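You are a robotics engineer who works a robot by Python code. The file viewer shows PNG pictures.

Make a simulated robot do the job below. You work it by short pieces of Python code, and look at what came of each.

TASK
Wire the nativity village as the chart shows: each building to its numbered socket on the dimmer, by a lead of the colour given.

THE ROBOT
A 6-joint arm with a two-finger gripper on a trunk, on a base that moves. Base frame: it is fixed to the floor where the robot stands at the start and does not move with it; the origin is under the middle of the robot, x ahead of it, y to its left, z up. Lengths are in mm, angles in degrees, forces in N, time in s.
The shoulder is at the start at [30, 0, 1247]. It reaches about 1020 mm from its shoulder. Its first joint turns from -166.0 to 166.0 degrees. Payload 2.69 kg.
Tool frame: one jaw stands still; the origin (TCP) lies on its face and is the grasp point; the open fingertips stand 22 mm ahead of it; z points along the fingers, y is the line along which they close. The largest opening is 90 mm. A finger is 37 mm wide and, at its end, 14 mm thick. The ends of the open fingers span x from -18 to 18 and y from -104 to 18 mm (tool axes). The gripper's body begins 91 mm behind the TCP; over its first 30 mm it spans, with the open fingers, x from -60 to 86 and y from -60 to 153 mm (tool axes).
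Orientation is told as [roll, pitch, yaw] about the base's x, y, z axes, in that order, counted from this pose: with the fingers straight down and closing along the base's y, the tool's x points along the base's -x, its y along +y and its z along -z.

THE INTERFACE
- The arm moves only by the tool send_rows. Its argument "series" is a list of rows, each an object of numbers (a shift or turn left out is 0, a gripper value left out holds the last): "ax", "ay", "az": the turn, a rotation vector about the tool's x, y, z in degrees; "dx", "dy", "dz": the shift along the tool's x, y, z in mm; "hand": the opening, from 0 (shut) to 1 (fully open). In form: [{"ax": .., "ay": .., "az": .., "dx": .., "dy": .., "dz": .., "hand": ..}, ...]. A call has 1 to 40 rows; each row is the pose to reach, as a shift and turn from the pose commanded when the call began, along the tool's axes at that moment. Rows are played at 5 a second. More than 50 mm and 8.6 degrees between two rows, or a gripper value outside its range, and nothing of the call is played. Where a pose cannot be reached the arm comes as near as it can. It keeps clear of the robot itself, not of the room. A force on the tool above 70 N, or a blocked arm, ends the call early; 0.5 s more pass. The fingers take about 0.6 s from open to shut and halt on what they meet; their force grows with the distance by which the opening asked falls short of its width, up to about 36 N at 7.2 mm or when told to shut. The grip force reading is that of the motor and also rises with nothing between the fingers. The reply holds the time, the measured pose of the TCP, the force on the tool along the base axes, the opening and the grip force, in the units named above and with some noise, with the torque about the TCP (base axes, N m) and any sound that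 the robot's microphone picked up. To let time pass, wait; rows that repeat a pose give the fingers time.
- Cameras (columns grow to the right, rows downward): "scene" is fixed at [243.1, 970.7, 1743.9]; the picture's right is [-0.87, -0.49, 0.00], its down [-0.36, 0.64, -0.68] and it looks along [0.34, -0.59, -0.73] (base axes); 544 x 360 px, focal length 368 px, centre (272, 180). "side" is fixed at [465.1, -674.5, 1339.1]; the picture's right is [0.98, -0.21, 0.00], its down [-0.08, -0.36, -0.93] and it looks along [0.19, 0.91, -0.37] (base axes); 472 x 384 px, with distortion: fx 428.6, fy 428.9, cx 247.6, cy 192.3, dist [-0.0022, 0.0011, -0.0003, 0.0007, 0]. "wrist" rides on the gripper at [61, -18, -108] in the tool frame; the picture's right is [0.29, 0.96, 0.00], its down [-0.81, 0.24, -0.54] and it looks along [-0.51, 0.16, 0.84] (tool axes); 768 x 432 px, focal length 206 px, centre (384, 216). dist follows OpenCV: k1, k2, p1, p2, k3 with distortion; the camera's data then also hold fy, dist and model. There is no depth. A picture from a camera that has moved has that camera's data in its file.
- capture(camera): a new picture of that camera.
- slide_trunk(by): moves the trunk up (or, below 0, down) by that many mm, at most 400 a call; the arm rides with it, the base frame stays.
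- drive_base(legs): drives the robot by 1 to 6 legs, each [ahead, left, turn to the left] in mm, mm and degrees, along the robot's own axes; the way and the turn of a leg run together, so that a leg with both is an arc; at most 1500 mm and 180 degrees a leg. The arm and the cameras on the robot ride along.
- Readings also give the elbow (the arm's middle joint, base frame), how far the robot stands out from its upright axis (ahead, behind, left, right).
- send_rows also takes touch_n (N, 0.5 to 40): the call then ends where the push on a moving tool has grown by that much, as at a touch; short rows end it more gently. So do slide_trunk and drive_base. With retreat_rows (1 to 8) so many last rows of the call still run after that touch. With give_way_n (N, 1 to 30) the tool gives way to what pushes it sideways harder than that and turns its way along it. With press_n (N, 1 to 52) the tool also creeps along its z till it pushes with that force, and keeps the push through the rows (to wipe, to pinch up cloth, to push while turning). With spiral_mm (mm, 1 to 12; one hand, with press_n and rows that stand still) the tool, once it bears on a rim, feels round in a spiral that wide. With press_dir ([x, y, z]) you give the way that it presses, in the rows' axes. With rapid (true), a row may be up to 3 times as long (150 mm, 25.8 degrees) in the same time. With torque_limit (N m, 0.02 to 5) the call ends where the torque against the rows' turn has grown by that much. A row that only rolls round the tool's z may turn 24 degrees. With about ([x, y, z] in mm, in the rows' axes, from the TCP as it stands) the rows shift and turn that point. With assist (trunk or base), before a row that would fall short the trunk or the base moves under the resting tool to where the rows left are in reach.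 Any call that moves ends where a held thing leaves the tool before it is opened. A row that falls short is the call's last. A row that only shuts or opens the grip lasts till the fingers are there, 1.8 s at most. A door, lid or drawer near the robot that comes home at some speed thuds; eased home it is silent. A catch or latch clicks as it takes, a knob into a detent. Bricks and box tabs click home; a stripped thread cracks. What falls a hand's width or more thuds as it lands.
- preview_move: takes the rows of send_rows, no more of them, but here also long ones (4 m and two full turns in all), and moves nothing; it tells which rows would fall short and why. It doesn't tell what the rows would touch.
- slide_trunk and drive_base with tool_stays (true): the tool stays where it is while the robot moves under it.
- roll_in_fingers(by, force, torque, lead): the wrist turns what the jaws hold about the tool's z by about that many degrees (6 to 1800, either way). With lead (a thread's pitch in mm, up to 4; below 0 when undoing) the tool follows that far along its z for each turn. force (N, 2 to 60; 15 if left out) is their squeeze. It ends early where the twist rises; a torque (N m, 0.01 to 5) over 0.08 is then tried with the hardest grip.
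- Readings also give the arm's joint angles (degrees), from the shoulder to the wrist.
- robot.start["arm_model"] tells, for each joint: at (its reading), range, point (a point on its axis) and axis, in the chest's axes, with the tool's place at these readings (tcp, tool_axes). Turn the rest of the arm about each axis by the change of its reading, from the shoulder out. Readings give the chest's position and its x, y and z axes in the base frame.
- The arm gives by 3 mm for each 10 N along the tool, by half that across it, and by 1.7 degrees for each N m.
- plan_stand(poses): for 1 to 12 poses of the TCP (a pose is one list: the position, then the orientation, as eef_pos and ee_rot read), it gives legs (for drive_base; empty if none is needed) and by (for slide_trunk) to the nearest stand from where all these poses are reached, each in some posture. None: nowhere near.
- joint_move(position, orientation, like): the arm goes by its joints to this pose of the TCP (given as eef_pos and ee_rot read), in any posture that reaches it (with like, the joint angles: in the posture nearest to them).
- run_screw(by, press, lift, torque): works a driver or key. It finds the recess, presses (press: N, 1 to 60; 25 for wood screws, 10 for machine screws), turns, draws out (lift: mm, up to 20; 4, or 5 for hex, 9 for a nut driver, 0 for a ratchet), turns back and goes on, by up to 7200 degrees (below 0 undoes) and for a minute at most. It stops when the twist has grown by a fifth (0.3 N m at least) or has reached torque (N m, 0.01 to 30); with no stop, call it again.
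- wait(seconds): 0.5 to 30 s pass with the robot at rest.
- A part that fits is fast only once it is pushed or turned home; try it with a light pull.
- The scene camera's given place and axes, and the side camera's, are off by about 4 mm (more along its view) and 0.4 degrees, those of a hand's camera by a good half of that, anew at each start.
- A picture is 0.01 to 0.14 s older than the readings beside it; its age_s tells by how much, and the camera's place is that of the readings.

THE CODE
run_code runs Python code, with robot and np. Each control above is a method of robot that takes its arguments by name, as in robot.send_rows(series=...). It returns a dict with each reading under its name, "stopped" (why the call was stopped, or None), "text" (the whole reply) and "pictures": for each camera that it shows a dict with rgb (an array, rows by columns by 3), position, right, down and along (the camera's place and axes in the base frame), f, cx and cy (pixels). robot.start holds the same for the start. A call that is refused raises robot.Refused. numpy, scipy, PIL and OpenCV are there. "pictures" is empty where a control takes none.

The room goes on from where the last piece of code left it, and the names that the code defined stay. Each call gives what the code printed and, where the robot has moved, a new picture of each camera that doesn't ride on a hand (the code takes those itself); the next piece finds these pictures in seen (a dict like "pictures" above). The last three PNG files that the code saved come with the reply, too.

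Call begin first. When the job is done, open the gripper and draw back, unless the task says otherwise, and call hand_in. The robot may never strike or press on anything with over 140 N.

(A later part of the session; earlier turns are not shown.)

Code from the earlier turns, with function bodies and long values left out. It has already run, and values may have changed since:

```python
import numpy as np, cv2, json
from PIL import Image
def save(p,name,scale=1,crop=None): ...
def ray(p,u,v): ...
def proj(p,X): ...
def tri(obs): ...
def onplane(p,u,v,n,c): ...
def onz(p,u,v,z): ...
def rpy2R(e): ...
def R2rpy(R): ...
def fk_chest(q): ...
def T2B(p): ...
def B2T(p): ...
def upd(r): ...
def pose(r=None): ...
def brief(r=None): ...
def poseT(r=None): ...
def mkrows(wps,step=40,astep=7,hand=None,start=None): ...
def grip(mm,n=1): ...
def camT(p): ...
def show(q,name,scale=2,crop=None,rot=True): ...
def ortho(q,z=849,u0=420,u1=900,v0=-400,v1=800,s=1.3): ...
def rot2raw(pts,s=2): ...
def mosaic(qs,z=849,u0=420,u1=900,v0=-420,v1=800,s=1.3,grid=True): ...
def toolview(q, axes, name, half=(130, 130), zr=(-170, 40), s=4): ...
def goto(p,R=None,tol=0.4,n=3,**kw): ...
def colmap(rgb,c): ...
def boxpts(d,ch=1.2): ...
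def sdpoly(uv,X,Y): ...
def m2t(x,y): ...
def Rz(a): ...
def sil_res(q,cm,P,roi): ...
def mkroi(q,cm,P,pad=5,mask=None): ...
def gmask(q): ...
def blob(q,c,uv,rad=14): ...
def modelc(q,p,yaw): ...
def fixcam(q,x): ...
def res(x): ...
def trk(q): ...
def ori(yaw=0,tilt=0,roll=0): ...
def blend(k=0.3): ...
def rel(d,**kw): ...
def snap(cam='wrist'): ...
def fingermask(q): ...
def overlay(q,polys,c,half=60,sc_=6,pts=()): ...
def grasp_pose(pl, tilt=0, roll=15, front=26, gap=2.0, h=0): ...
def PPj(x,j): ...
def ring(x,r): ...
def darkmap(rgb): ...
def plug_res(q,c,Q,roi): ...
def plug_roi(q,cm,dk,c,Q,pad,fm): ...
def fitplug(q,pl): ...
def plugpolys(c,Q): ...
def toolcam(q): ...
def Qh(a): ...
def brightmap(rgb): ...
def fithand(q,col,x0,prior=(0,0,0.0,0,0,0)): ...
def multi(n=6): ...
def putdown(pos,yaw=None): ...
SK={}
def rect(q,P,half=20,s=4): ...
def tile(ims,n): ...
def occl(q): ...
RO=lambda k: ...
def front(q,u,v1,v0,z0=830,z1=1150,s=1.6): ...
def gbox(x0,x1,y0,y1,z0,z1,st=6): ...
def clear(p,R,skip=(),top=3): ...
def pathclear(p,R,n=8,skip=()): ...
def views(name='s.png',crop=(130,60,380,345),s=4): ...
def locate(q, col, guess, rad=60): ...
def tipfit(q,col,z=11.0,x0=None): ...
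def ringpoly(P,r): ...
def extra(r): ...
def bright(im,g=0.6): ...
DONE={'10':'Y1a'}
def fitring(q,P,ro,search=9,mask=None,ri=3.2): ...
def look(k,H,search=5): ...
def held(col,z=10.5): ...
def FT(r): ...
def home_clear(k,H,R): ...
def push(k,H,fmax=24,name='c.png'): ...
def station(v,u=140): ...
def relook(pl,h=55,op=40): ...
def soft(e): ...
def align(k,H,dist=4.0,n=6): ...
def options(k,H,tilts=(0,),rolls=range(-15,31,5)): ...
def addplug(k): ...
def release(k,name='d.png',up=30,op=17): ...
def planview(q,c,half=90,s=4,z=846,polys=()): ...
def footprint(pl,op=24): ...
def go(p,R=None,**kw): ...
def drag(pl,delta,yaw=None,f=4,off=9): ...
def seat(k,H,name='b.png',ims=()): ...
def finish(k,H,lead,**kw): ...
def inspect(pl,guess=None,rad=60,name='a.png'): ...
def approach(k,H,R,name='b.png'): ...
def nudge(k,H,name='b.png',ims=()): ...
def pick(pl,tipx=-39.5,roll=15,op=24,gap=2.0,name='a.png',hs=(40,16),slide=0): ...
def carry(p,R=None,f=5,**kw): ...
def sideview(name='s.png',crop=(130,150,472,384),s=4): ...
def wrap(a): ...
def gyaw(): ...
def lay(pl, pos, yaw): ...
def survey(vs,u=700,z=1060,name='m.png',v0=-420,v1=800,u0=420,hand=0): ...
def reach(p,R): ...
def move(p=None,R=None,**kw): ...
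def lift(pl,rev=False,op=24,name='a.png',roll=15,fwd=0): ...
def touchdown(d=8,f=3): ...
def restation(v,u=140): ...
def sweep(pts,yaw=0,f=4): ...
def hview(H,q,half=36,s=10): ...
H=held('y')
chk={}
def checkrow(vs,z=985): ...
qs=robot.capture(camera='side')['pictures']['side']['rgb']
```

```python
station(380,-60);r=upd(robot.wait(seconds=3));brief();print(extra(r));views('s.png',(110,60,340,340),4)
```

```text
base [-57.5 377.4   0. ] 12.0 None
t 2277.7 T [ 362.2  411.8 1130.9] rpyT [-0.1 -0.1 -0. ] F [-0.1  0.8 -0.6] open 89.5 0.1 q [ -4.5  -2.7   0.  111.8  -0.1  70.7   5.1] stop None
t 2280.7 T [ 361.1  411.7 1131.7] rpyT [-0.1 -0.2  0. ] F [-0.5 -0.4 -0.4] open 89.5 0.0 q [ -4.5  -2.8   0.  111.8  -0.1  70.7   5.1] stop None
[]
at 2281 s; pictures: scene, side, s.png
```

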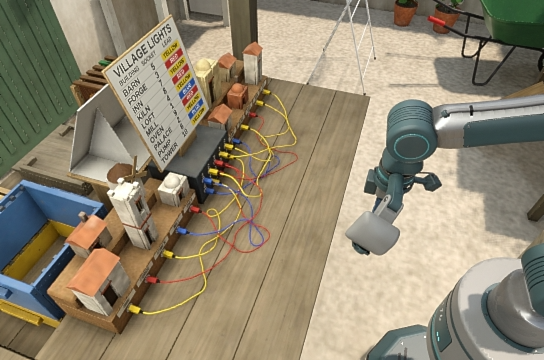

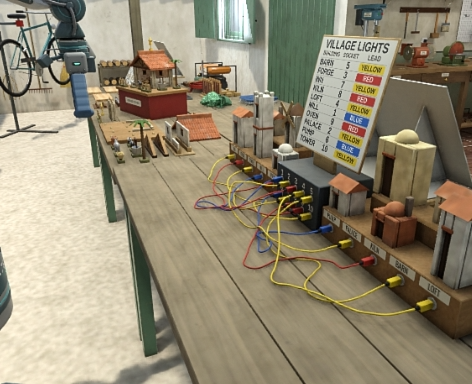

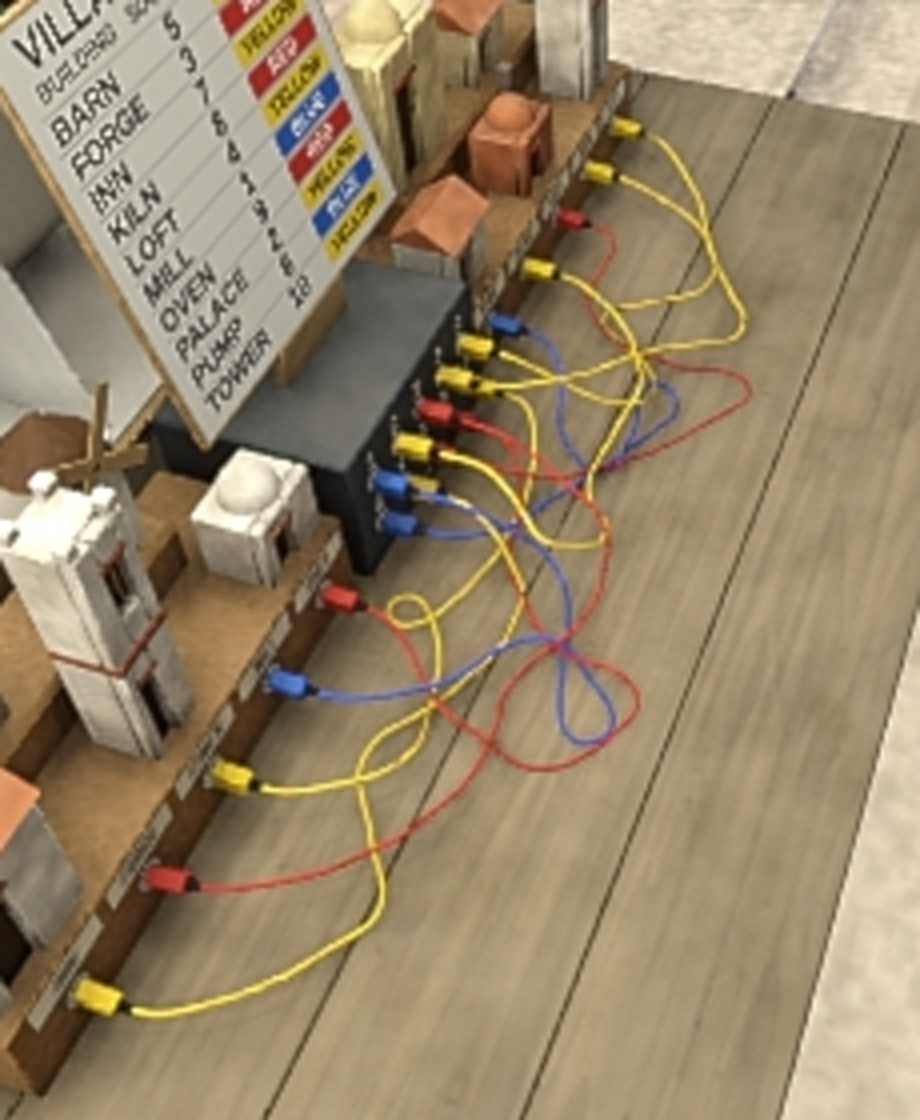

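Request:
hand_in()

```text
Handed in.
```

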